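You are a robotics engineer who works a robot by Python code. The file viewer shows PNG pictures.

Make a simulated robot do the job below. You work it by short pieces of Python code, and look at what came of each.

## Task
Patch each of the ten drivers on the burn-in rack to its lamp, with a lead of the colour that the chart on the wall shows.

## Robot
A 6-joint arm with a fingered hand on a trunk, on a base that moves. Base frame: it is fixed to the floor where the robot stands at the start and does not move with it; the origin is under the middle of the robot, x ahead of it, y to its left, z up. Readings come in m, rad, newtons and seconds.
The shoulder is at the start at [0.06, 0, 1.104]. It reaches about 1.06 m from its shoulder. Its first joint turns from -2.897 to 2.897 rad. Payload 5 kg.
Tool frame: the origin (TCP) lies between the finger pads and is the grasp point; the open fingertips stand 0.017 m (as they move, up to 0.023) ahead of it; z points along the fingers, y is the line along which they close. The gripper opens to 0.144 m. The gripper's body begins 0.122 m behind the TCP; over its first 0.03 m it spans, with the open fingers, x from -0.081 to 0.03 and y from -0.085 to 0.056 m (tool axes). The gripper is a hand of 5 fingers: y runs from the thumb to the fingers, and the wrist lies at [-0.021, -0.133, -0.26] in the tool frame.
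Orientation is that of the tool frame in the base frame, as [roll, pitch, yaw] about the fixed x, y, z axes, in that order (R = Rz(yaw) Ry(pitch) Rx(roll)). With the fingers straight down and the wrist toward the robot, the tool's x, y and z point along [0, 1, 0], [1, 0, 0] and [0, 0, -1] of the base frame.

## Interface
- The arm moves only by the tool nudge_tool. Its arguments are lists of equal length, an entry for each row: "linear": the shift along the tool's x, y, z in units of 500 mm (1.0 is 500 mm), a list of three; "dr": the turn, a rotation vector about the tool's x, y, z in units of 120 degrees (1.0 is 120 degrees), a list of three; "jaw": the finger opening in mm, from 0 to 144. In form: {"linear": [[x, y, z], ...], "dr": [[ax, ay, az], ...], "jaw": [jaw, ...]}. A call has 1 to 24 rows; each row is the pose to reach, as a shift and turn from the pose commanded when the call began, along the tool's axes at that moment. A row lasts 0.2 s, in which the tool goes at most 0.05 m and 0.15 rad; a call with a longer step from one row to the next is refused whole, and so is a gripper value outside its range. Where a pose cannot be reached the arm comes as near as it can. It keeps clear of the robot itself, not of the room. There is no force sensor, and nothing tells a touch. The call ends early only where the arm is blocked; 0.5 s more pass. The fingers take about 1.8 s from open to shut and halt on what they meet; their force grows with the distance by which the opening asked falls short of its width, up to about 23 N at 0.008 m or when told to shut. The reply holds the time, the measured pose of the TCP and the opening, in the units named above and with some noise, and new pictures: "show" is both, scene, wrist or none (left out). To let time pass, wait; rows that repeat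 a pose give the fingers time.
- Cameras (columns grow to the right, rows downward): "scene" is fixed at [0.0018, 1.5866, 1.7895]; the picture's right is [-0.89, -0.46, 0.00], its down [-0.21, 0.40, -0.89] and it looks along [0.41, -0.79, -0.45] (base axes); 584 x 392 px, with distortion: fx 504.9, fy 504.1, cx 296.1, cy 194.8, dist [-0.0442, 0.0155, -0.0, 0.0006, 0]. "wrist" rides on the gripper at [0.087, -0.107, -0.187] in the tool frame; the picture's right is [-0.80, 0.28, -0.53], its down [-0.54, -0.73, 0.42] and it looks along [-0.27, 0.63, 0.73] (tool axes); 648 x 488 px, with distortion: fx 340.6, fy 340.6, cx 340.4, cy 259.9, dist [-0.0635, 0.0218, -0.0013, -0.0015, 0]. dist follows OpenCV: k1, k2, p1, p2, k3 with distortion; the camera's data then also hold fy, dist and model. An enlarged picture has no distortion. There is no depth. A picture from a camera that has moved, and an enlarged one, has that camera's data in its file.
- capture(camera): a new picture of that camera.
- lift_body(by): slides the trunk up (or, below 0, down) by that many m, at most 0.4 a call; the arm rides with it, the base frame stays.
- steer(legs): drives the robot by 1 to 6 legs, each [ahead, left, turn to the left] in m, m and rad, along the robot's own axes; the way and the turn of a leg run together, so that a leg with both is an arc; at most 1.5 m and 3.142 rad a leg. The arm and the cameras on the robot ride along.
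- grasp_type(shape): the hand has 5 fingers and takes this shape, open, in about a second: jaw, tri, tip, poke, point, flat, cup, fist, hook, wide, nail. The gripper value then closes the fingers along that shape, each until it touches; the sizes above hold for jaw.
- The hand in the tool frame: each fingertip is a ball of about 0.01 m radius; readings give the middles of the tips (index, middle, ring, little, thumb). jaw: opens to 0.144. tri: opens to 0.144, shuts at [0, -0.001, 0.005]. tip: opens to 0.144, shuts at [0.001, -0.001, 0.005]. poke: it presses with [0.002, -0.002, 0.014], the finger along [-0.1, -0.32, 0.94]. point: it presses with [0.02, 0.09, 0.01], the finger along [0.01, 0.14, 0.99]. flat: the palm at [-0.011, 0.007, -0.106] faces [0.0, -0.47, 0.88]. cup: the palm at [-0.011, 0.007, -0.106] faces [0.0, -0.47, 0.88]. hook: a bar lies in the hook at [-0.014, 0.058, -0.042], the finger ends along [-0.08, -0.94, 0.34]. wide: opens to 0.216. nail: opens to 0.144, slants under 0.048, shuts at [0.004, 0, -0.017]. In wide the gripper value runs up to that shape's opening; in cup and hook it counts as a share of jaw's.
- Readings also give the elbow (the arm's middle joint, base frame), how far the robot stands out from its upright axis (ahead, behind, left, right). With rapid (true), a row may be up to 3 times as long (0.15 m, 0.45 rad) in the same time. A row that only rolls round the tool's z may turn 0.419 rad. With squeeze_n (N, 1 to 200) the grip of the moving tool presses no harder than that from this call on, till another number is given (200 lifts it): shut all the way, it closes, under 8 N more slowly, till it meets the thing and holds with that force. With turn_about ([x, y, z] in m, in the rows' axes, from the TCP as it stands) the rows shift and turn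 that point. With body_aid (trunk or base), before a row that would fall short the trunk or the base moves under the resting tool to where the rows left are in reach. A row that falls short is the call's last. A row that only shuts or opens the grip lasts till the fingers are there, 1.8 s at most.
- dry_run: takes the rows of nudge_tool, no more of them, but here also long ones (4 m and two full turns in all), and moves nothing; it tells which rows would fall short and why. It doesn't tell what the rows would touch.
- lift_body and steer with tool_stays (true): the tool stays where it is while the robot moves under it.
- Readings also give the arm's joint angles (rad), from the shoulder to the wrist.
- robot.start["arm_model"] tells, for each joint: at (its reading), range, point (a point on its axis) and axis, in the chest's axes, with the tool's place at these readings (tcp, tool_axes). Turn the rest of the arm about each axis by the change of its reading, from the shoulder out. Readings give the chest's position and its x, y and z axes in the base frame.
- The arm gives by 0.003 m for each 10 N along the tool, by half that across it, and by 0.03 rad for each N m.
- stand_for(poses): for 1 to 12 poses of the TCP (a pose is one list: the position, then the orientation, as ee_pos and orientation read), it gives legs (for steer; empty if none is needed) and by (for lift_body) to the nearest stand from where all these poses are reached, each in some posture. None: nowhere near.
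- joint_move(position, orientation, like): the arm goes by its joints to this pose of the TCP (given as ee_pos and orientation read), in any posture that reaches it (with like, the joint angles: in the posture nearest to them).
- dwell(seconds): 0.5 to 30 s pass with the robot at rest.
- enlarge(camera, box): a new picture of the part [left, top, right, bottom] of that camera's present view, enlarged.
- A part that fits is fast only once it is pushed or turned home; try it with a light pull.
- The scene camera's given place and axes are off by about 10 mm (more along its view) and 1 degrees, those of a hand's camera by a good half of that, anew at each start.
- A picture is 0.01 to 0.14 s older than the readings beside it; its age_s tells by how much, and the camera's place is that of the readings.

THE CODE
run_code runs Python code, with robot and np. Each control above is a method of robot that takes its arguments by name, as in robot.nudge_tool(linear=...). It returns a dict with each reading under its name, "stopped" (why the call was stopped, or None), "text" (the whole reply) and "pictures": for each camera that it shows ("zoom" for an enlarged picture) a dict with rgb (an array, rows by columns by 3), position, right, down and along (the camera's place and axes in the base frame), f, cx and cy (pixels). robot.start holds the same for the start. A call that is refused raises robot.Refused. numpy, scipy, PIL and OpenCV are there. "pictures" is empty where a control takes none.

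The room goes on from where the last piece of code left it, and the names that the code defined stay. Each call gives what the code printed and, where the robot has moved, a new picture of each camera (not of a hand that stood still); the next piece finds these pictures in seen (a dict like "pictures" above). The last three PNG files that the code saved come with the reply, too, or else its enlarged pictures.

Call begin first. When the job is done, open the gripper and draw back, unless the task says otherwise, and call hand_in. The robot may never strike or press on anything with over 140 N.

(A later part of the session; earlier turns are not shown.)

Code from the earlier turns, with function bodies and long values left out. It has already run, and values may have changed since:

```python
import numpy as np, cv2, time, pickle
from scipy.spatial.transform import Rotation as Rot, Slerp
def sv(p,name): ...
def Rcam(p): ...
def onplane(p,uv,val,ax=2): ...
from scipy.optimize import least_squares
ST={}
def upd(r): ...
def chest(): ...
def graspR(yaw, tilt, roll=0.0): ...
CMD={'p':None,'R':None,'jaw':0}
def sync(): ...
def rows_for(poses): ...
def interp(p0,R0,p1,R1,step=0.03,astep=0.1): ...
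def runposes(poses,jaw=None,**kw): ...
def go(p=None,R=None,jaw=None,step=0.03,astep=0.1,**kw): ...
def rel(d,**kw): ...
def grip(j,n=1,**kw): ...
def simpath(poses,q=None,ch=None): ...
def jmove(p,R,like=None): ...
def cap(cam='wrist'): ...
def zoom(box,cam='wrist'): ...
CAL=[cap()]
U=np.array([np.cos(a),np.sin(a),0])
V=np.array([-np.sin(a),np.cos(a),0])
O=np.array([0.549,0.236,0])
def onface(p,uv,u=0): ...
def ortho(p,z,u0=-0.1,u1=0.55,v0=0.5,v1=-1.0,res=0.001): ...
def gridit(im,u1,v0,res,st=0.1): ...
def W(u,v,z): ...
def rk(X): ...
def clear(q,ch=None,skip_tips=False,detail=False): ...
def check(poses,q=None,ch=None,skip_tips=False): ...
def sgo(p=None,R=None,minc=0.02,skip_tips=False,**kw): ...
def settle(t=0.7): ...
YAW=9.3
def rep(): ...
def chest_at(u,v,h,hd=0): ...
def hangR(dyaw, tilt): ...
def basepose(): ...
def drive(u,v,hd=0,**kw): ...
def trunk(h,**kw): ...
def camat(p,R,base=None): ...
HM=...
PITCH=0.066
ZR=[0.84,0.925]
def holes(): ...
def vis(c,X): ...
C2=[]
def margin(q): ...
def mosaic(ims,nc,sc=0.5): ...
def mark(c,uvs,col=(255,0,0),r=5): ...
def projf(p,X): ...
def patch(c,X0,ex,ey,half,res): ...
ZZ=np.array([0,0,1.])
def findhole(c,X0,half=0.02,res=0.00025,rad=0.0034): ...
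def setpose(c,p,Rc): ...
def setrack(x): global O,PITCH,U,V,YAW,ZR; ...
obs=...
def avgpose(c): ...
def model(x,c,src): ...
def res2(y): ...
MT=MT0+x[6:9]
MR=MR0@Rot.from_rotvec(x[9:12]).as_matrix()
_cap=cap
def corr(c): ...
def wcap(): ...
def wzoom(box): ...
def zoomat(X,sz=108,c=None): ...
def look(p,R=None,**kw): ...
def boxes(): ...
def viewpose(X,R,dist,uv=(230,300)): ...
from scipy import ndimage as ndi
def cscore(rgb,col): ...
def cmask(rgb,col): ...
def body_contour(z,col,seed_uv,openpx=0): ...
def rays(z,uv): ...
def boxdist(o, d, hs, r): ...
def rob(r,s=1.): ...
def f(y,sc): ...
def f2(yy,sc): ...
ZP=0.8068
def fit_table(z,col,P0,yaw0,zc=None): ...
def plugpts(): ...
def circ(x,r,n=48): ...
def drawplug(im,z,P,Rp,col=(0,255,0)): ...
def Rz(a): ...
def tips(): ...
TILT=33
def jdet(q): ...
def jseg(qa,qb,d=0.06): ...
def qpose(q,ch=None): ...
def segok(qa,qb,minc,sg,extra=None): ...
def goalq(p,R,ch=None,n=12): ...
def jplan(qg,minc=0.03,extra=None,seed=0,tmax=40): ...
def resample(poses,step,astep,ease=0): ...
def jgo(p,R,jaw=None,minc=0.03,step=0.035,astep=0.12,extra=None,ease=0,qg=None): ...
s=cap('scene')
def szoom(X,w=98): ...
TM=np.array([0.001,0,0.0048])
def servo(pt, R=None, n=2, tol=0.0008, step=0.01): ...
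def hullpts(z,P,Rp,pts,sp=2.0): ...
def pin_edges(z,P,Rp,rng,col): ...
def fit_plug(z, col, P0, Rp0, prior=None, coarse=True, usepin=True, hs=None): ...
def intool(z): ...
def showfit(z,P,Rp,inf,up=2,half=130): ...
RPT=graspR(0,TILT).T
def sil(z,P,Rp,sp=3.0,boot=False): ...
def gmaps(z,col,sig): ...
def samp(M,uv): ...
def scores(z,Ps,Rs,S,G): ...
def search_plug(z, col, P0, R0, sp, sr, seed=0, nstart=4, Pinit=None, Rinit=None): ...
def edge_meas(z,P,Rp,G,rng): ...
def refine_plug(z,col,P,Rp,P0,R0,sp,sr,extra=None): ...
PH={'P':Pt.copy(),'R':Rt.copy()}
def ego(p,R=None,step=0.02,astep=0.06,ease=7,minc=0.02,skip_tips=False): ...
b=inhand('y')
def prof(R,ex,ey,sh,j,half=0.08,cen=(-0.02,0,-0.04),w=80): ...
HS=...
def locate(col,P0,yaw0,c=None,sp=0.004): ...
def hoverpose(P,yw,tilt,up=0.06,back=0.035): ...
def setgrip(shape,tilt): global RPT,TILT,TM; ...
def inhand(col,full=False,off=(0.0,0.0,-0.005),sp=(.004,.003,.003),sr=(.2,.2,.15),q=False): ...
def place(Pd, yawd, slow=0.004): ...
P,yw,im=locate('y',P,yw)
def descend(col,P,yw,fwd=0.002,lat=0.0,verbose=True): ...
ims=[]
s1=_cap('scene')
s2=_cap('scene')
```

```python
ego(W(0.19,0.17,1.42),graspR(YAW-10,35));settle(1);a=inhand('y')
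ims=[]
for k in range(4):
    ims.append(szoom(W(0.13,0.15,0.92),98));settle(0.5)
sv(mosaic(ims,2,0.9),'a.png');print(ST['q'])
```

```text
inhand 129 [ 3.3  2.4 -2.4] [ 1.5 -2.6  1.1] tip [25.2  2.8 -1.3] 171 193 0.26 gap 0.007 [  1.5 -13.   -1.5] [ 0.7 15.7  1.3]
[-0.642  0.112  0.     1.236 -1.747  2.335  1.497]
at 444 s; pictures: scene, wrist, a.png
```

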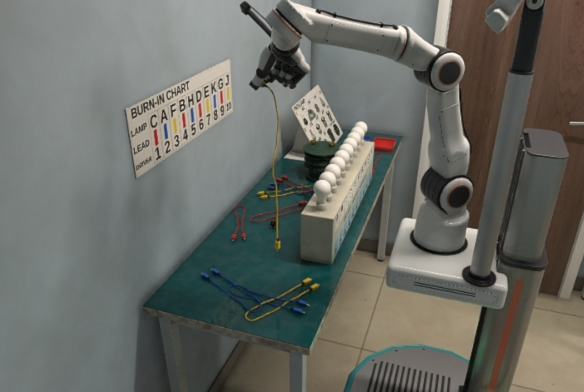

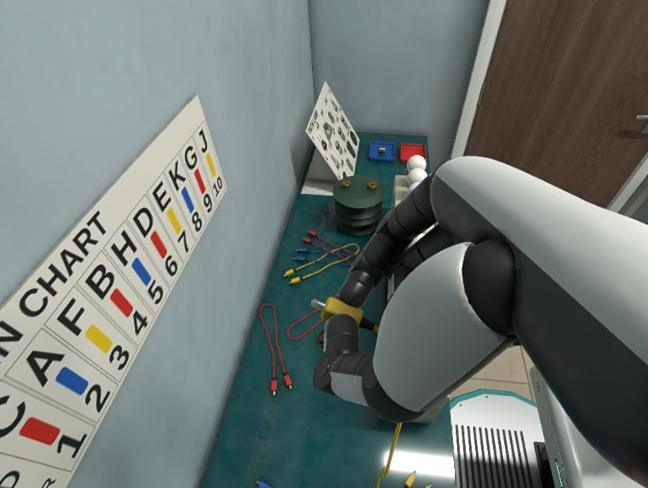

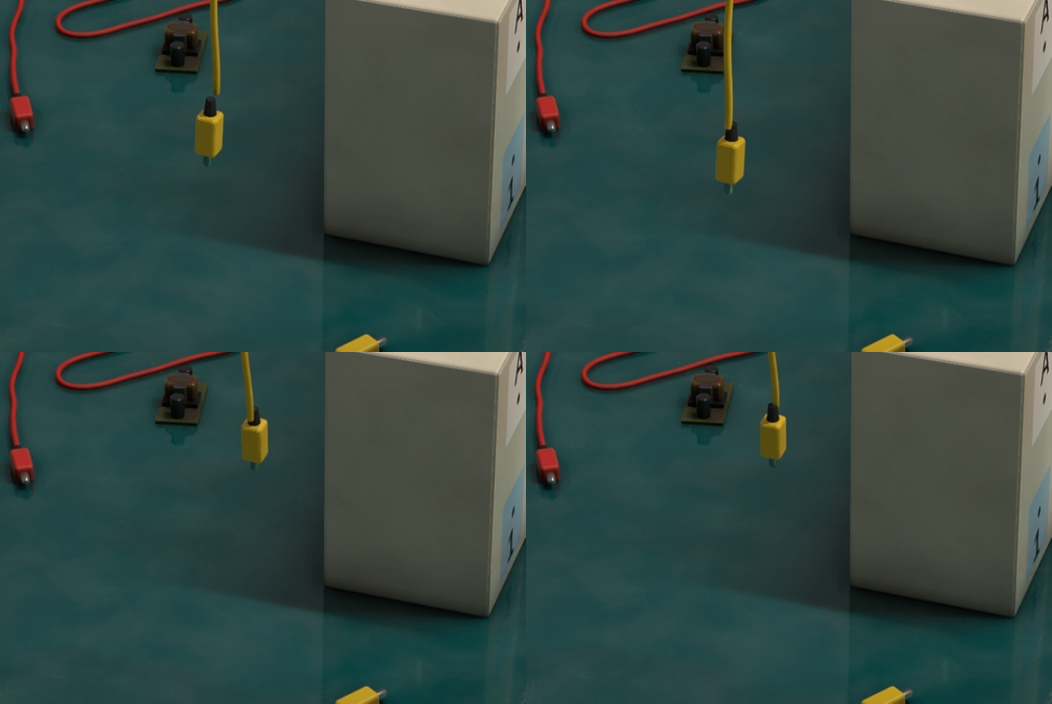

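```python
t0=ST['t'];print(drive(-0.70,0.05),ST['t']-t0);s1=_cap('scene')
# panel template from the calibration views, each posed by its sockets
def pnp(c,X,uv,w=None,pr=(0.003,0.01)):
    def f(d):
        r=(projf(setpose(c,c['position']+d[:3],Rot.from_rotvec(d[3:]).as_matrix()@Rcam(c)),X)-uv)
        return np.r_[rob(r.ravel()/0.12,2.0)*(1 if w is None else np.repeat(w,2)),d[:3]/pr[0],d[3:]/pr[1]]
    def f0(d): return np.r_[rob((projf(setpose(c,c['position']+d[:3],Rot.from_rotvec(d[3:]).as_matrix()@Rcam(c)),X)-uv).ravel(),1.5),d[:3]/pr[0]*.3,d[3:]/pr[1]*.3]
    d=least_squares(f0,np.zeros(6),x_scale=0.001).x;s=least_squares(f,d,x_scale=0.001);d=s.x
    cc=setpose(c,c['position']+d[:3],Rot.from_rotvec(d[3:]).as_matrix()@Rcam(c));return cc,np.linalg.norm(projf(cc,X)-uv,axis=1),d
TR=0.0005;TV0,TV1,TZ1,TZ0=0.06,-0.655,0.985,0.795
vs=np.arange(TV0,TV1,-TR);zs=np.arange(TZ1,TZ0,-TR);vv,zz=np.meshgrid(vs,zs);PX=O+vv[...,None]*V+zz[...,None]*ZZ
HMASK=np.ones((488,648),np.uint8);cv2.fillPoly(HMASK,[HM],0);HMASK[:4]=0;HMASK[-4:]=0;HMASK[:,:4]=0;HMASK[:,-4:]=0
acc=0;ws=0;H=holes()
for c,o in zip(C2,obs):
    cc,e,d=pnp(corr(c),H[[a[0] for a in o]],np.array([a[1] for a in o]))
    dd=PX-cc['position'];dist=np.linalg.norm(dd,axis=2);uv=projf(cc,PX).astype(np.float32);ok=(dd@Rcam(cc)[:,2]>0.55*dist)
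    im=cv2.remap(np.asarray(c['rgb']).astype(np.float32),uv[...,0],uv[...,1],cv2.INTER_CUBIC);m=cv2.remap(HMASK,uv[...,0],uv[...,1],cv2.INTER_NEAREST)*ok
    w=m*np.clip(ndi.distance_transform_edt(m)/30,0,1)*((dd@U)/dist**2)**4
    acc=acc+im*w[...,None];ws=ws+w
TEX=np.clip(acc/(ws[...,None]+1e-9),0,255).astype(np.uint8);sv(TEX,'a.png')
s2=_cap('scene');sv(mosaic([s1,s2],2,1),'b.png')
```

```text
(array([-0.7079,  0.045 ]), np.float64(-0.11924021011530606)) 6.699999999999989
at 455 s; pictures: scene, wrist, a.png, b.png
```

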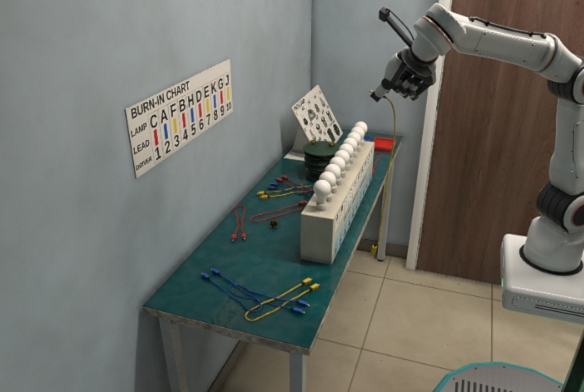

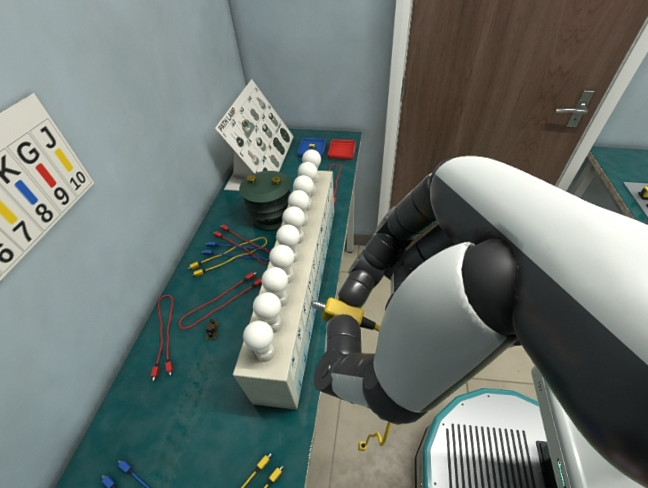

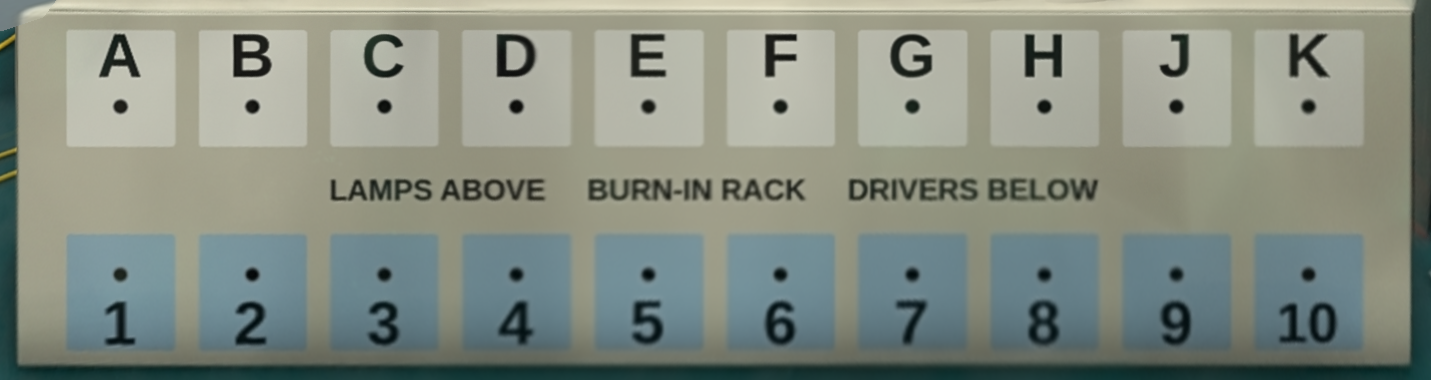

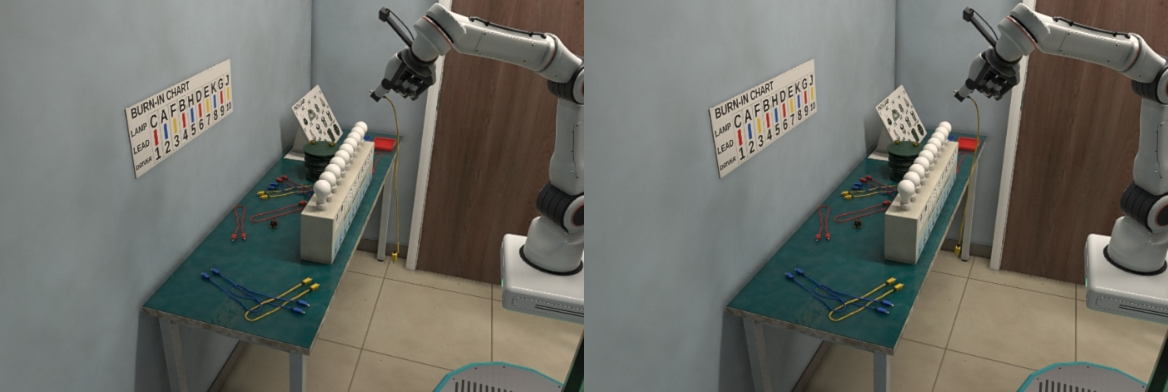

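```python
c=wcap();print('other bench corner',rk(onplane(c,(592,150),0.8)),rk(onplane(c,(640,218),0.8)),'door foot',rk(onplane(c,(378,240),0)))
lib9=r'''
TG=np.log(TEX.astype(np.float32).mean(2)+10)
FEAT=[(-0.066*i,z,h) for i in range(10) for z,h in((0.957,0.014),(ZR[1],0.007),(ZR[0],0.007),(0.8235,0.014))]+[(v,0.89,0.011) for v in np.arange(-0.112,-0.49,-0.022)]
FEAT+=[(-0.066*i+s*0.0272,z,0.0055) for i in range(10) for s in(-1,1) for z in(0.912,0.868)]
def render(z):
    h,w=z['rgb'].shape[:2];ss=2;yy,xx=np.mgrid[0:h*ss,0:w*ss];uv=np.c_[(xx.ravel()+.5)/ss-.5,(yy.ravel()+.5)/ss-.5]
    if 'dist' in z: d=rays(z,uv)
    else: d=np.c_[(uv[:,0]-z['cx'])/z['f'],(uv[:,1]-z['cy'])/z['f'],np.ones(len(uv))]@Rcam(z).T
    t=-((z['position']-O)@U)/(d@U);X=rk(z['position']+d*t[:,None]);mx=((TV0-X[:,1])/TR).reshape(h*ss,w*ss).astype(np.float32);my=((TZ1-X[:,2])/TR).reshape(h*ss,w*ss).astype(np.float32)
    mx[(t<0).reshape(mx.shape)]=-9
    im=cv2.remap(TEX.astype(np.float32).mean(2),np.clip(mx,-9,3000),np.clip(my,-9,3000),cv2.INTER_LINEAR,borderMode=cv2.BORDER_REPLICATE)
    return cv2.resize(im,(w,h),interpolation=cv2.INTER_AREA)
def localize(z,iters=(14,5,3),thr=0.8,verbose=True):
    g=cv2.GaussianBlur(np.asarray(z['rgb']).astype(np.float32).mean(2),(0,0),0.9);h,w=g.shape;z0=z;F=np.array([W(0,v,zz) for v,zz,_ in FEAT]);k=z['f']/340.6
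    full=setpose(CAL[0],z['position'],Rcam(z));uf=projf(full,F)
    free=np.array([cv2.pointPolygonTest(HM,(float(a),float(b)),True)<-2 for a,b in uf])&((F-z['position'])@Rcam(z)[:,2]>0.5*np.linalg.norm(F-z['position'],axis=1))&(np.linalg.norm(F-z['position'],axis=1)<0.5)
    for rng in iters:
        rng=int(np.ceil(rng*max(1,k*0.6)));r=cv2.GaussianBlur(render(z),(0,0),0.7);X=[];UV=[];WW=[]
        for i in np.where(free)[0]:
            hh=FEAT[i][2];q=projf(z,F[i]+np.array([a*V*hh+b*ZZ*hh for a in(-1,1) for b in(-1,1)]));c=projf(z,F[i])
            x0,y0=np.floor(q.min(0)).astype(int)-1;x1,y1=np.ceil(q.max(0)).astype(int)+2
            if x0-rng<0 or y0-rng<0 or x1+rng>w or y1+rng>h: continue
            m=np.zeros((y1-y0,x1-x0),np.uint8);cv2.fillConvexPoly(m,cv2.convexHull(np.round(q-[x0,y0]).astype(np.int32)),1);m=cv2.dilate(m,np.ones((3,3),np.uint8)).astype(np.float32)
            T=r[y0:y1,x0:x1];T=(T-(T*m).sum()/m.sum())*m
            if np.sqrt((T*T).sum()/m.sum())<3: continue
            I=g[y0-rng:y1+rng,x0-rng:x1+rng];I=I-I.mean();cc=lambda A,B:cv2.matchTemplate(A,B,cv2.TM_CCORR)
            s=cc(I,T)/np.sqrt(np.clip(cc(I*I,m)-cc(I,m)**2/m.sum(),1e-3,None)*(T*T).sum());yy,xx=np.unravel_index(s.argmax(),s.shape)
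            if s.max()<thr or min(xx,yy)==0 or max(xx,yy)==2*rng: continue
            a=s[yy-1:yy+2,xx-1:xx+2];gr=np.array([a[1,2]-a[1,0],a[2,1]-a[0,1]])/2;hx=(a[2,2]+a[0,0]-a[0,2]-a[2,0])/4
            Hs=-np.array([[a[1,2]+a[1,0]-2*a[1,1],hx],[hx,a[2,1]+a[0,1]-2*a[1,1]]]);ev,evec=np.linalg.eigh(Hs)
            if ev[0]<=1e-4: continue
            o=np.linalg.solve(Hs,gr)
            if np.abs(o).max()>1.5: continue
            X.append(F[i]);UV.append(c+[xx-rng,yy-rng]+o);WW.append(evec@np.diag(np.sqrt(np.minimum(ev/(1.02-s.max()),1.5)))@evec.T)
        assert len(X)>=4,'too few features %d'%len(X)
        X=np.array(X);UV=np.array(UV);WW=np.array(WW)
        mk=lambda d:setpose(z0,z0['position']+d[:3],Rot.from_rotvec(d[3:]).as_matrix()@Rcam(z0))
        def f(d,sc): return np.r_[rob(np.einsum('nij,nj->ni',WW,projf(mk(d),X)-UV).ravel()/0.15,sc),d[:3]/0.0015,d[3:]/0.004]
        d=np.r_[z['position']-z0['position'],Rot.from_matrix(Rcam(z)@Rcam(z0).T).as_rotvec()]
        for sc in(10,2): s=least_squares(f,d,args=(sc,),x_scale=0.001);d=s.x
        z=mk(d)
    e=np.linalg.norm(projf(z,X)-UV,axis=1);C=np.linalg.inv(s.jac.T@s.jac)
    z['loc']=dict(n=len(X),med=np.median(e),d=d,UV=UV,X=X,C=C);z['aR']=Rcam(z)@MR.T;z['ap']=z['position']-z['aR']@MT
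    if verbose: print('loc n',len(X),'med',round(np.median(e),2),'shift',(z['ap']-z0['ap']).round(4)*1e3,(d[3:]*1e3).round(1))
    return z
def hole(i,row): return W(0,-PITCH*i,ZR[row])
def inspose(i,row,gap,dv=0,dz=0,roll=0):
    # tool pose that puts the held plug's pin tip gap in front of the socket, pin along U
    Rt=PH['R'];ax=Rt[:,0];R0=graspR(YAW,TILT,roll);a=R0@ax;rv=np.cross(a,U);R=Rot.from_rotvec(rv/(np.linalg.norm(rv)+1e-12)*np.arccos(np.clip(a@U,-1,1))).as_matrix()@R0
    return hole(i,row)-U*gap+V*dv+ZZ*dz-R@(PH['P']+ax*0.0219),R
'''
open('lib9.py','w').write(lib9);exec(lib9)
t0=time.time()
for k in (4,12,25):
    z=localize(corr(C2[k]));o=obs[k];cc,e,d=pnp(corr(C2[k]),H[[a[0] for a in o]],np.array([a[1] for a in o]));print((z['position']-cc['position'])*1e3)
print(time.time()-t0)
```

```text
other bench corner [-1.1165 -1.1871  0.8   ] [-1.1236 -0.7282  0.8   ] door foot [-0.1867 -1.2955  0.    ]
loc n 41 med 0.16 shift [-0.5 -0.1 -0. ] [-3.1 -1.2 -0.4]
[-0.3773  0.0639  0.187 ]
loc n 38 med 0.13 shift [0.2 0.4 0.1] [-2.1 -2.  -0.3]
[-0.2327  0.1689  0.2869]
loc n 37 med 0.14 shift [-0.3 -1.  -0.3] [-2.6 -1.6 -1.3]
[-0.4434 -0.1647  0.4674]
8.225988388061523
at 458 s; pictures: none, as the robot has not moved
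```

```python
print(drive(-0.67,-0.70));trunk(0.95);inhand('y')
p,R=inspose(9,0,0.08);p=p+[0,0,0.05];print(rk(CMD['p']),ST['q'],goalq(p,R))
ego(p,R);p,R=inspose(9,0,0.04);ego(p,R,minc=0.005);settle(2);a=inhand('y')
def panelzoom(i,row,w=300):
    c=wcap();uv=projf(c,np.array([hole(i,row),hole(i,1)+ZZ*0.03]));cx=(uv[0,0]+uv[1,0])/2-15;cy=uv[0,1];h=w*488/648
    l=np.clip(cx-w/2,0,648-w);t=np.clip(cy-h/2,0,488-h);return c,wzoom([l,t,l+w,t+h])
c,z=panelzoom(9,0);L=localize(c);L2=localize(z)
print(rk(L['ap']+L['aR']@(PH['P']+PH['R'][:,0]*0.0219))-rk(hole(9,0)),rk(L2['ap']+L2['aR']@(PH['P']+PH['R'][:,0]*0.0219))-rk(hole(9,0)))
sv(mosaic([mark(c,L['loc']['UV']),mark(z,L2['loc']['UV']),a,szoom(hole(9,0))],2,1),'a.png')
```

```text
(array([-0.67  , -0.7099]), np.float64(-0.9213811232984579))
inhand 118 [ 3.7  2.7 -2.3] [-0.4 -9.2  2.4] tip [25.3  3.6  1.2] 155 198 0.25 gap 0.007 [  1.7 -12.2  -0.8] [ 0.4 17.2  2.4]
[-0.0928 -0.5969  1.2252] [-0.641  0.105  0.     1.248 -1.735  2.32   1.517] [array([-0.5468,  0.2161,  0.    ,  1.8511, -1.1621,  1.5982,  2.0127])]
inhand 98 [ 4.5  2.2 -2.5] [  2.7 -11.    0.5] tip [26.   2.3  1.7] 164 190 0.25 gap 0.007 [  1.7 -12.2  -0.8] [ 1.2 16.3  1.6]
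loc n 15 med 0.32 shift [-1.   0.1 -0.9] [-3.1 -1.7 -0.1]
loc n 10 med 0.53 shift [-0.8 -0.  -1. ] [-2.9 -2.5 -0.6]
[-0.0386 -0.0015 -0.0009] [-0.0384 -0.0016 -0.001 ]
at 483 s; pictures: scene, wrist, a.png
```

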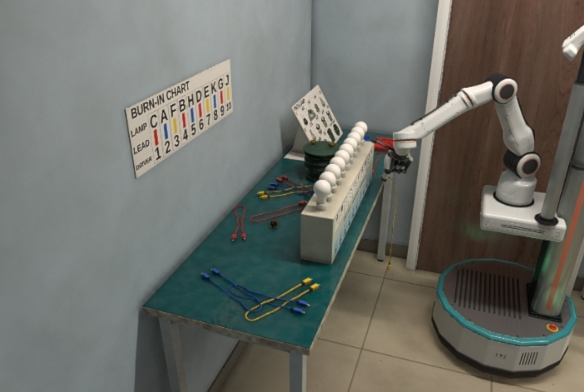

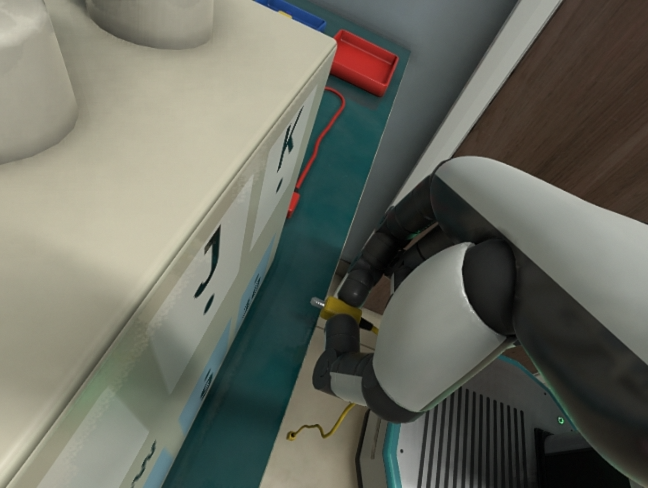

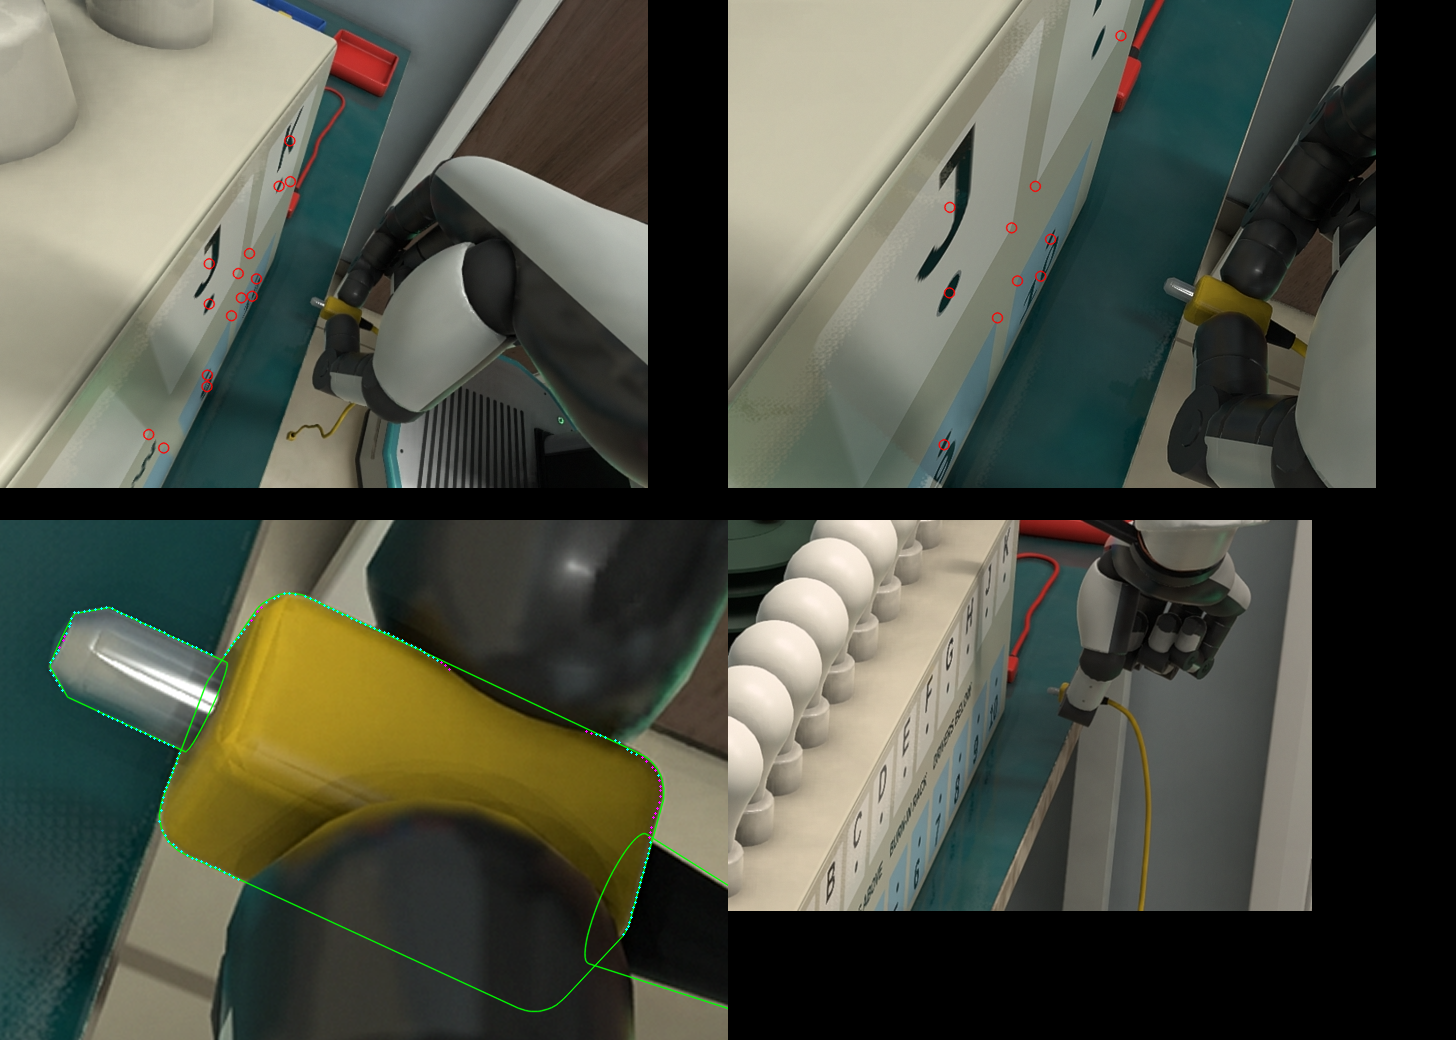

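```python
for uv in [(262,487),(296,385),(345,250),(408,53)]: print(rk(onplane(L,uv,0.8005)))
settle(8);a=inhand('y')
c=corr(C2[8]);sv(c,'a.png');c=corr(C2[25]);sv(c,'b.png')
print(rk(L['position']))
```

```text
[-0.053  -0.4906  0.8005]
[-0.0527 -0.5544  0.8005]
[-0.0558 -0.6872  0.8005]
[-0.0532 -1.222   0.8005]
inhand 96 [ 4.3  2.5 -2.8] [  1.9 -11.4   0.6] tip [25.8  2.6  1.5] 156 190 0.28 gap 0.0064 [  1.7 -12.2  -0.8] [ 0.  17.5  0.7]
[-0.0239 -0.4789  1.0417]
at 491 s; pictures: scene, wrist, a.png, b.png
```

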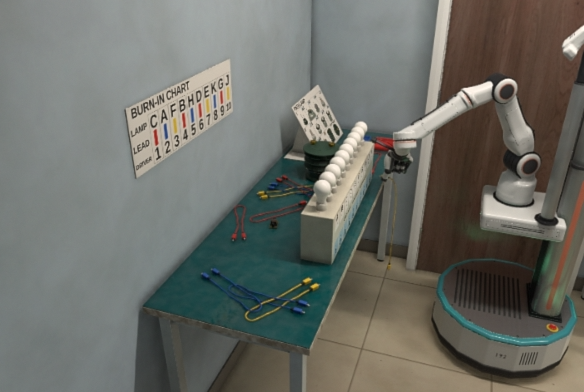

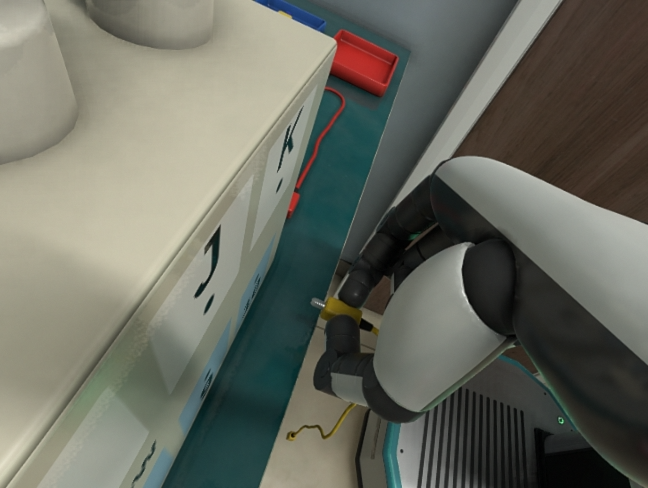

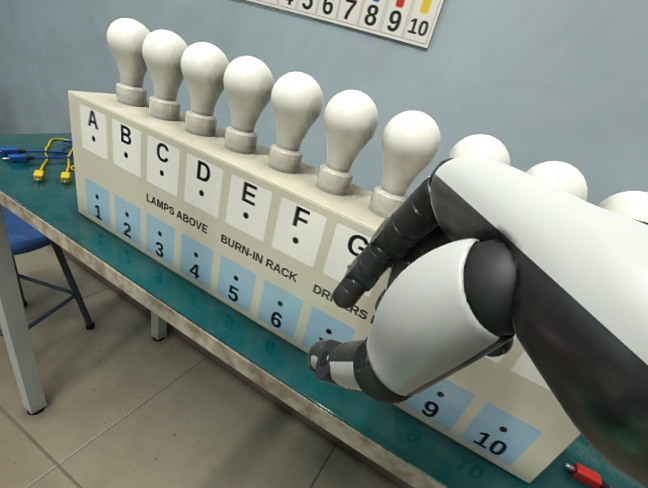

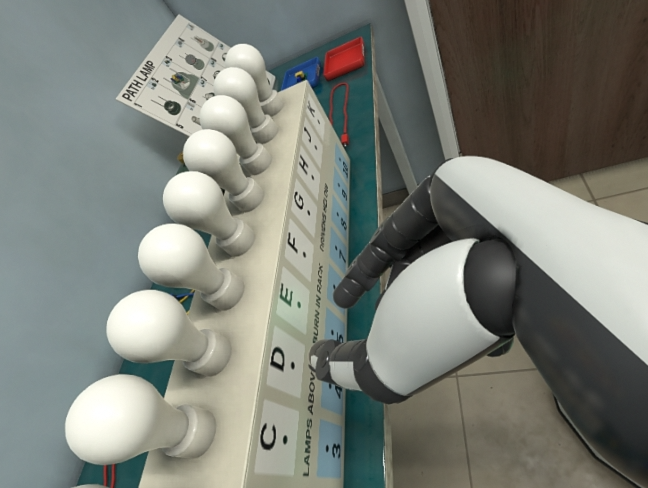

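```python
def level(col,v,tilt=33):
    R=graspR(YAW,tilt);setgrip('nail',tilt);cz=-(RPT.T@(PH['P']-TM))[2]
    G=W(-0.037,v,0.8105)-R@TM
    ego(G+[0,0,0.022],R,minc=0.0,skip_tips=True,ease=3);servo(G+[0,0,0.022],n=1);rel([0,0,-0.012],step=0.004);rel([0,0,-0.011],step=0.002);settle()
    a=inhand(col,True,off=(0.003,0.002,-0.003));print('ap-G',wcap()['ap']-G)
    rel([0,0,0.015],step=0.005);settle();b=inhand(col);return [a,b]
ims=level('y',-0.594)
sv(mosaic(ims,2,1),'a.png')
```

```text
inhand 111 [ 4.2  2.8 -0.3] [ -0.6 -18.7   2.2] tip [24.9  3.6  6.7] 165 200 0.27 gap 0.0073 [  1.5 -11.2  -0.2] [ 0.2 16.8  1.1]
ap-G [0.0012 0.001  0.0021]
inhand 109 [ 4.2  2.6 -1.4] [ -0.1 -20.6   3.1] tip [24.6  3.8  6.3] 167 194 0.18 gap 0.0067 [  1.5 -11.2  -0.2] [-0.7 17.4  1.2]
at 500 s; pictures: scene, wrist, a.png
```

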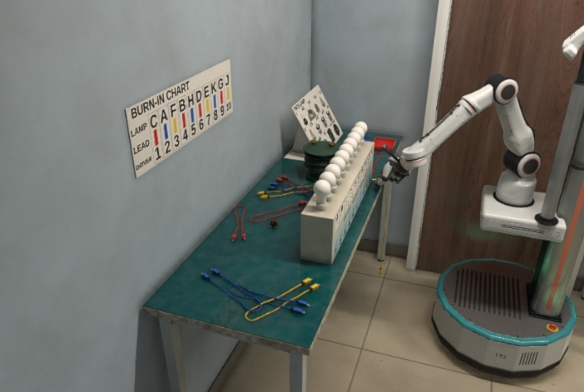

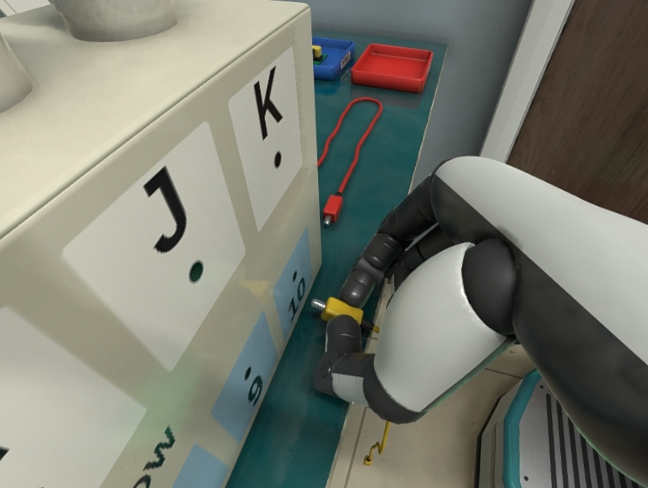

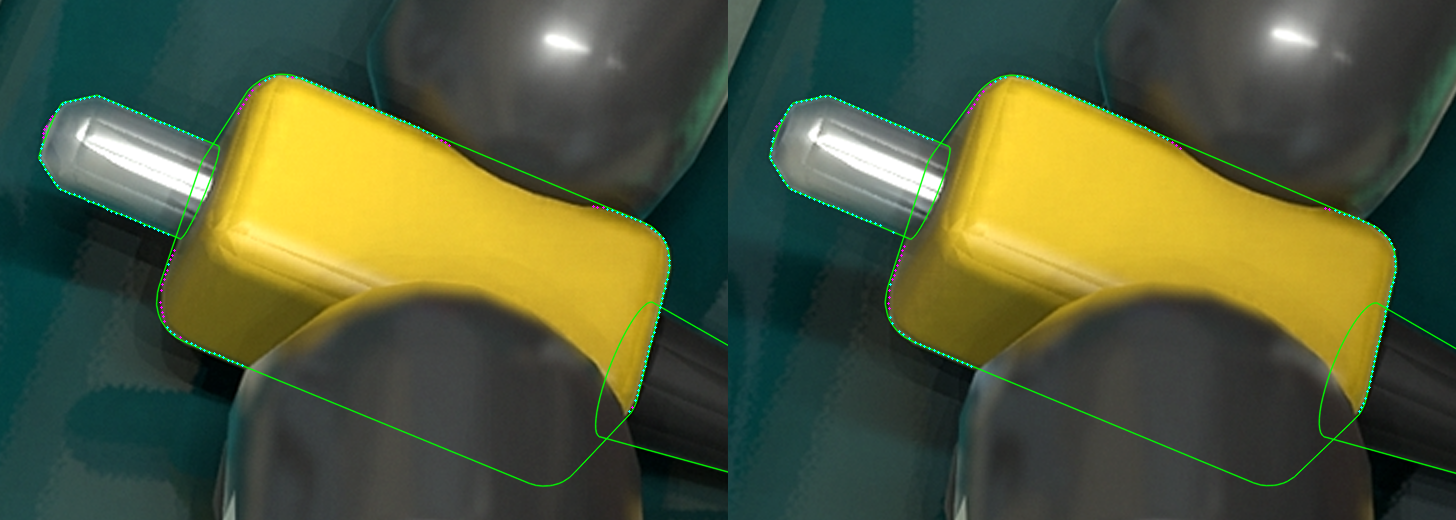

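```python
def efftilt():
    a=PH['R'][:,0];return np.degrees(np.arctan2(a[2],a[0]))
def retilt():
    setgrip('nail',float(efftilt()))
retilt();print('eff',TILT)
R=graspR(YAW,56);G=W(-0.027,-0.594,0.8105)-R@TM
ego(G+[0,0,0.028],R,minc=-0.012,skip_tips=True,ease=3);print(clear(ST['q']));servo(G+[0,0,0.028],n=1);rel([0,0,-0.014],step=0.004);rel([0,0,-0.014],step=0.002);settle()
a=inhand('y',True,off=(0.004,0.002,-0.002),sr=(.15,.3,.1));print('ap-G',wcap()['ap']-G,efftilt());s=szoom(G)
rel([0,0,0.025],step=0.005);settle();retilt();b=inhand('y',True,off=(0.004,0.002,-0.002));print(efftilt())
sv(mosaic([a,b,s],2,1),'a.png')
```

```text
eff 12.354865187133285
Traceback (most recent call last):
  File "code50", line 7, in <module>
    ego(G+[0,0,0.028],R,minc=-0.012,skip_tips=True,ease=3);print(clear(ST['q']));servo(G+[0,0,0.028],n=1);rel([0,0,-0.014],step=0.004);rel([0,0,-0.014],step=0.002);settle()
    ~~~^^^^^^^^^^^^^^^^^^^^^^^^^^^^^^^^^^^^^^^^^^^^^^^^^^^
  File "code33", line 12, in ego
    s=check(poses,skip_tips=skip_tips);assert s['err']<1e-3 and s['jump']<0.4 and s['clear'][0]>minc,s
                                              ^^^^^^^^^^^^^^^^^^^^^^^^^^^^^^^^^^^^^^^^^^^^^^^^^^^^^^
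AssertionError: {'q': array([-0.5905,  0.3676,  0.    ,  2.0783, -1.647 ,  1.2024,  3.002 ]), 'err': 0.017, 'jump': 0.1, 'margin': 0.0, 'clear': (0.0205, 'table', 0)}
at 500 s; pictures: none, as the robot has not moved
```

```python
c0_,C0_=chest()
for h in(0.85,0.78,0.7): print(h,goalq(G,R,(np.r_[c0_[:2],h],C0_)))
ego(CMD['p']+np.array([0,0,0.02])-U*0.03,minc=0.0,ease=2)
trunk(0.78,tool_stays=True);print(ST['q'])
ego(G+[0,0,0.028],R,minc=-0.012,skip_tips=True,ease=3);print(clear(ST['q']));servo(G+[0,0,0.028],n=1);rel([0,0,-0.014],step=0.004);rel([0,0,-0.014],step=0.002);settle()
a=inhand('y',True,off=(0.004,0.002,-0.002),sr=(.15,.3,.1));print('ap-G',wcap()['ap']-G,efftilt());s=szoom(G)
rel([0,0,0.025],step=0.005);settle();retilt();b=inhand('y',True,off=(0.004,0.002,-0.002));print(efftilt())
sv(mosaic([a,b,s],2,1),'a.png')
```

```text
0.85 []
0.78 [array([-0.6089,  0.1272,  0.    ,  2.0443, -1.6664,  1.3324,  2.8643])]
0.7 [array([-0.6088,  0.0356,  0.    ,  1.9406, -1.6128,  1.4091,  2.6344])]
[-0.586  0.068  0.     1.824 -1.335  1.571  2.145]
(0.0179, 'rack', 0)
inhand 92 [ 3.8  2.9 -1.8] [ 0.5 24.5  4.8] tip [ 23.6   4.7 -10.9] 150 172 0.25 gap 0.0063 [  3.5 -12.1   0.2] [ 0.9 15.7  1.4]
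ap-G [-0.0004 -0.0013  0.0002] 36.92587285936606
inhand 103 [ 4.   2.8 -0.5] [ 2.4 -2.5 -0.6] tip [25.8  2.5  0.5] 164 181 0.18 gap 0.0065 [  1.6 -12.    0.6] [ 0.2 15.7  1.7]
34.45986233879112
at 517 s; pictures: scene, wrist, a.png
```

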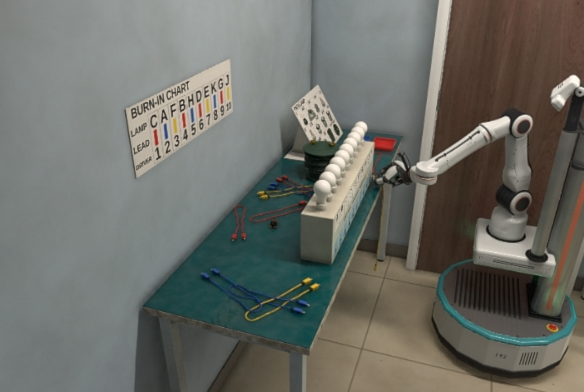

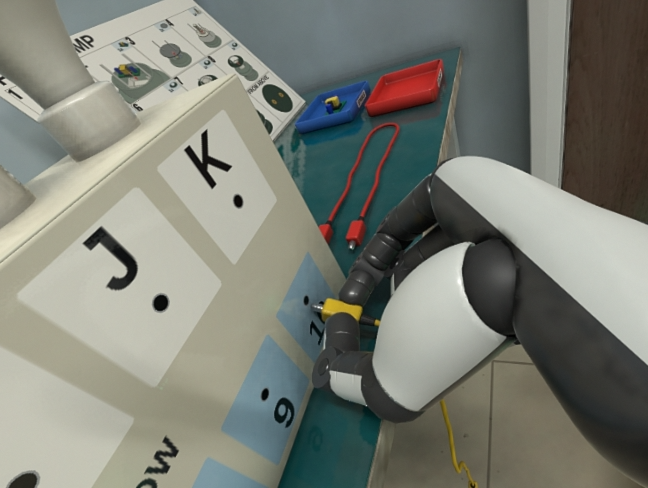

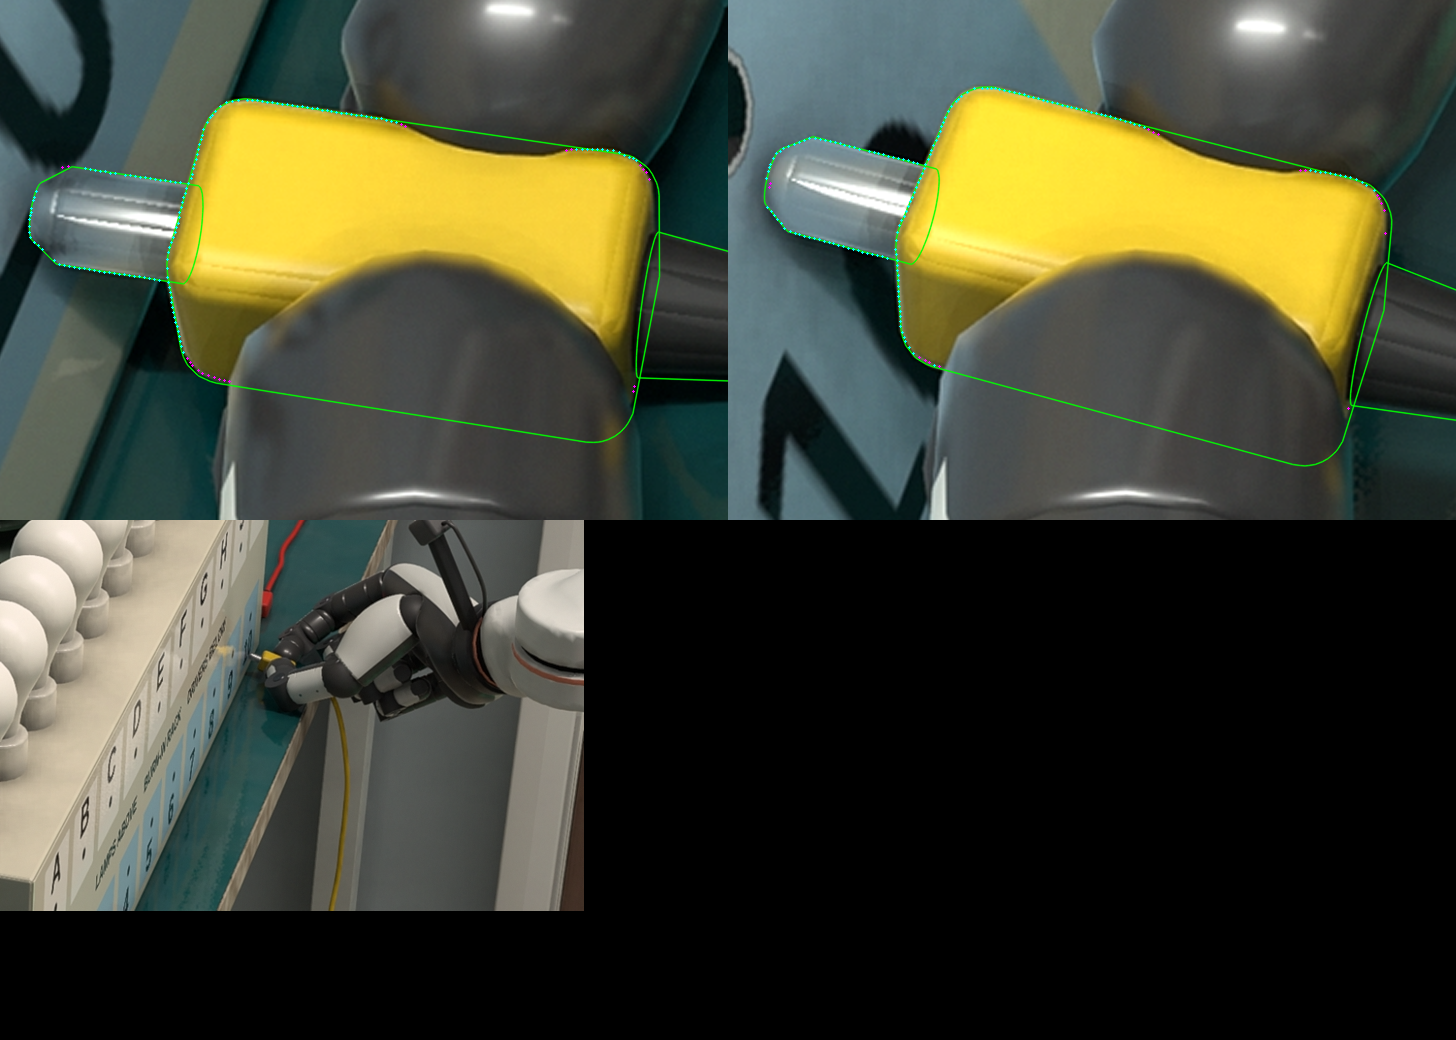

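```python
OFF=(0.003,0.002,-0.002)
def measure(col,i,row,full=False,verbose=True):
    settle(0.8);im=inhand(col,full,off=OFF,q=not verbose);c=wcap();L=localize(c,verbose=verbose)
    tip=L['ap']+L['aR']@(PH['P']+PH['R'][:,0]*0.0219);ax=L['aR']@PH['R'][:,0];e=rk(tip)-rk(hole(i,row))
    ang=np.degrees([np.arctan2(ax@V,ax@U),np.arcsin(ax[2])])
    z=setpose(PH['z'],L['position'],Rcam(L));t=np.linspace(0,2*np.pi,40);ring=hole(i,row)+0.0031*(np.outer(np.cos(t),V)+np.outer(np.sin(t),ZZ))
    zi=drawplug(z['rgb'],PH['z'],PH['P'],PH['R']);cv2.polylines(zi,[(projf(z,ring)*8).astype(np.int32)],True,(255,0,0),1,cv2.LINE_AA,3)
    print('tip-hole (u,v,z) mm',(e*1e3).round(2),'yaw,pitch',ang.round(1),'eff tilt',round(efftilt(),1),'inl',PH['inl'],'loc',L['loc']['n'])
    return e,ang,zi,L
def correct(e,ang,gap,gain=1.0,rot=True):
    tipT=PH['P']+PH['R'][:,0]*0.0219;tip=CMD['p']+CMD['R']@tipT;R=CMD['R']
    if rot: R=Rot.from_rotvec(np.radians(-ang[0])*ZZ+np.radians(ang[1])*V).as_matrix()@R
    tip=tip+U*(-gap-e[0])-gain*(V*e[1]+ZZ*e[2]);go(tip-R@tipT,R,step=0.004,astep=0.04)
rel(-U*0.012);p,R=inspose(9,0,0.012);ego(p,R,minc=0.005,ease=2)
ims=[]
e,ang,zi,L=measure('y',9,0);ims.append(zi);correct(e,ang,0.003)
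e,ang,zi,L=measure('y',9,0);ims.append(zi);correct(e,ang,0.002,rot=False)
e,ang,zi,L=measure('y',9,0);ims.append(zi)
sv(mosaic(ims+[szoom(hole(9,0))],2,1),'a.png')
```

```text
inhand 103 [ 3.5  2.8 -0.8] [ 0.7 -3.5  3.2] tip [25.3  4.1  0.6] 164 186 0.25 gap 0.0063 [  1.6 -12.    0.6] [-0.5 15.5  1. ]
loc n 16 med 0.23 shift [-1.  -0.1 -0.7] [-0.7 -0.9 -0.4]
tip-hole (u,v,z) mm [-12.83  -0.1   -1.55] yaw,pitch [4.1 1.3] eff tilt 33.4 inl 164 loc 16
inhand 86 [ 4.1  2.5 -2.1] [ 3.8 -4.2  6.1] tip [25.9  4.7 -0.5] 184 208 0.37 gap 0.0067 [  1.6 -12.    0.6] [-0.5 15.5  1. ]
loc n 12 med 0.35 shift [ 0.6 -0.2 -0.1] [-1.4 -1.6  1.1]
tip-hole (u,v,z) mm [-3.44  0.78  0.4 ] yaw,pitch [2.8 0.5] eff tilt 32.5 inl 184 loc 12
inhand 102 [ 4.6  2.9 -1.9] [ 5.9 -6.   6.7] tip [26.2  5.3  0.5] 173 199 0.31 gap 0.0062 [  1.6 -12.    0.6] [-0.5 15.5  1. ]
loc n 10 med 0.54 shift [-0.5 -1.1 -0.7] [-2.9 -1.8 -0.9]
tip-hole (u,v,z) mm [-0.75  0.67  1.4 ] yaw,pitch [3.2 2.5] eff tilt 30.5 inl 173 loc 10
at 528 s; pictures: scene, wrist, a.png
```

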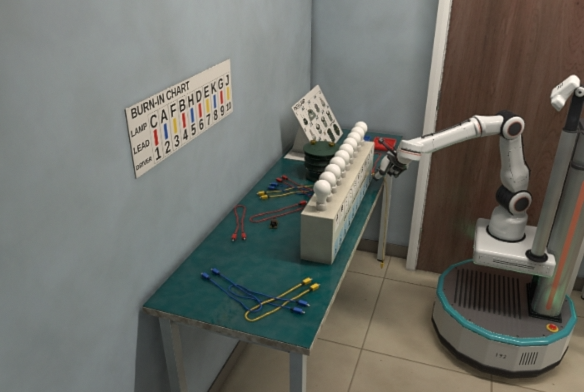

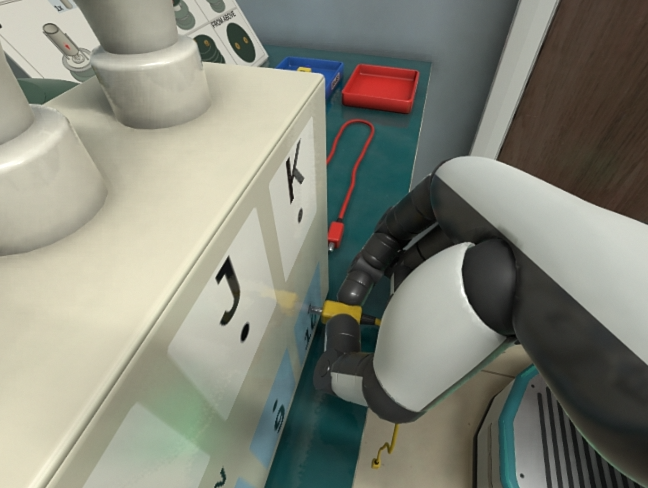

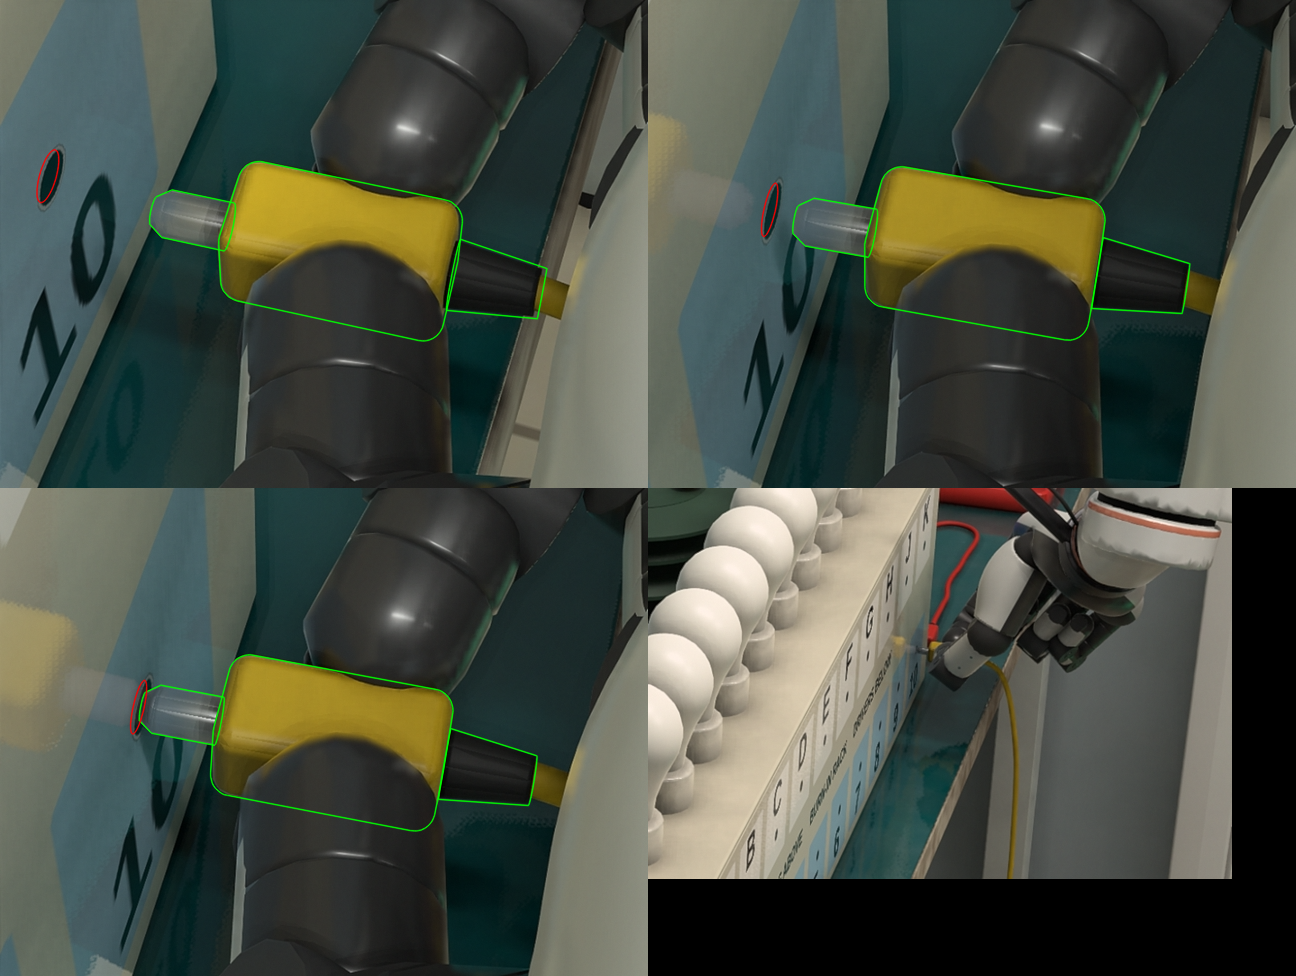

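```python
ims=[]
rel(-V*0.0006-ZZ*0.0012);rel(U*0.005,step=0.002)
e,ang,zi,L=measure('y',9,0);ims.append(zi)
sv(mosaic(ims+[szoom(hole(9,0))],2,1),'a.png')
```

```text
inhand 96 [ 4.1  2.8 -1.6] [ 2.4 -8.1  6.1] tip [25.6  5.   1.5] 162 193 0.27 gap 0.0062 [  1.5 -10.8   0. ] [-0.8 16.   1.2]
loc n 9 med 0.41 shift [-0.1  0.1  0.1] [-2.1 -1.1  1.3]
tip-hole (u,v,z) mm [1.72 0.51 1.03] yaw,pitch [2.9 4.5] eff tilt 28.7 inl 162 loc 9
at 531 s; pictures: scene, wrist, a.png
```

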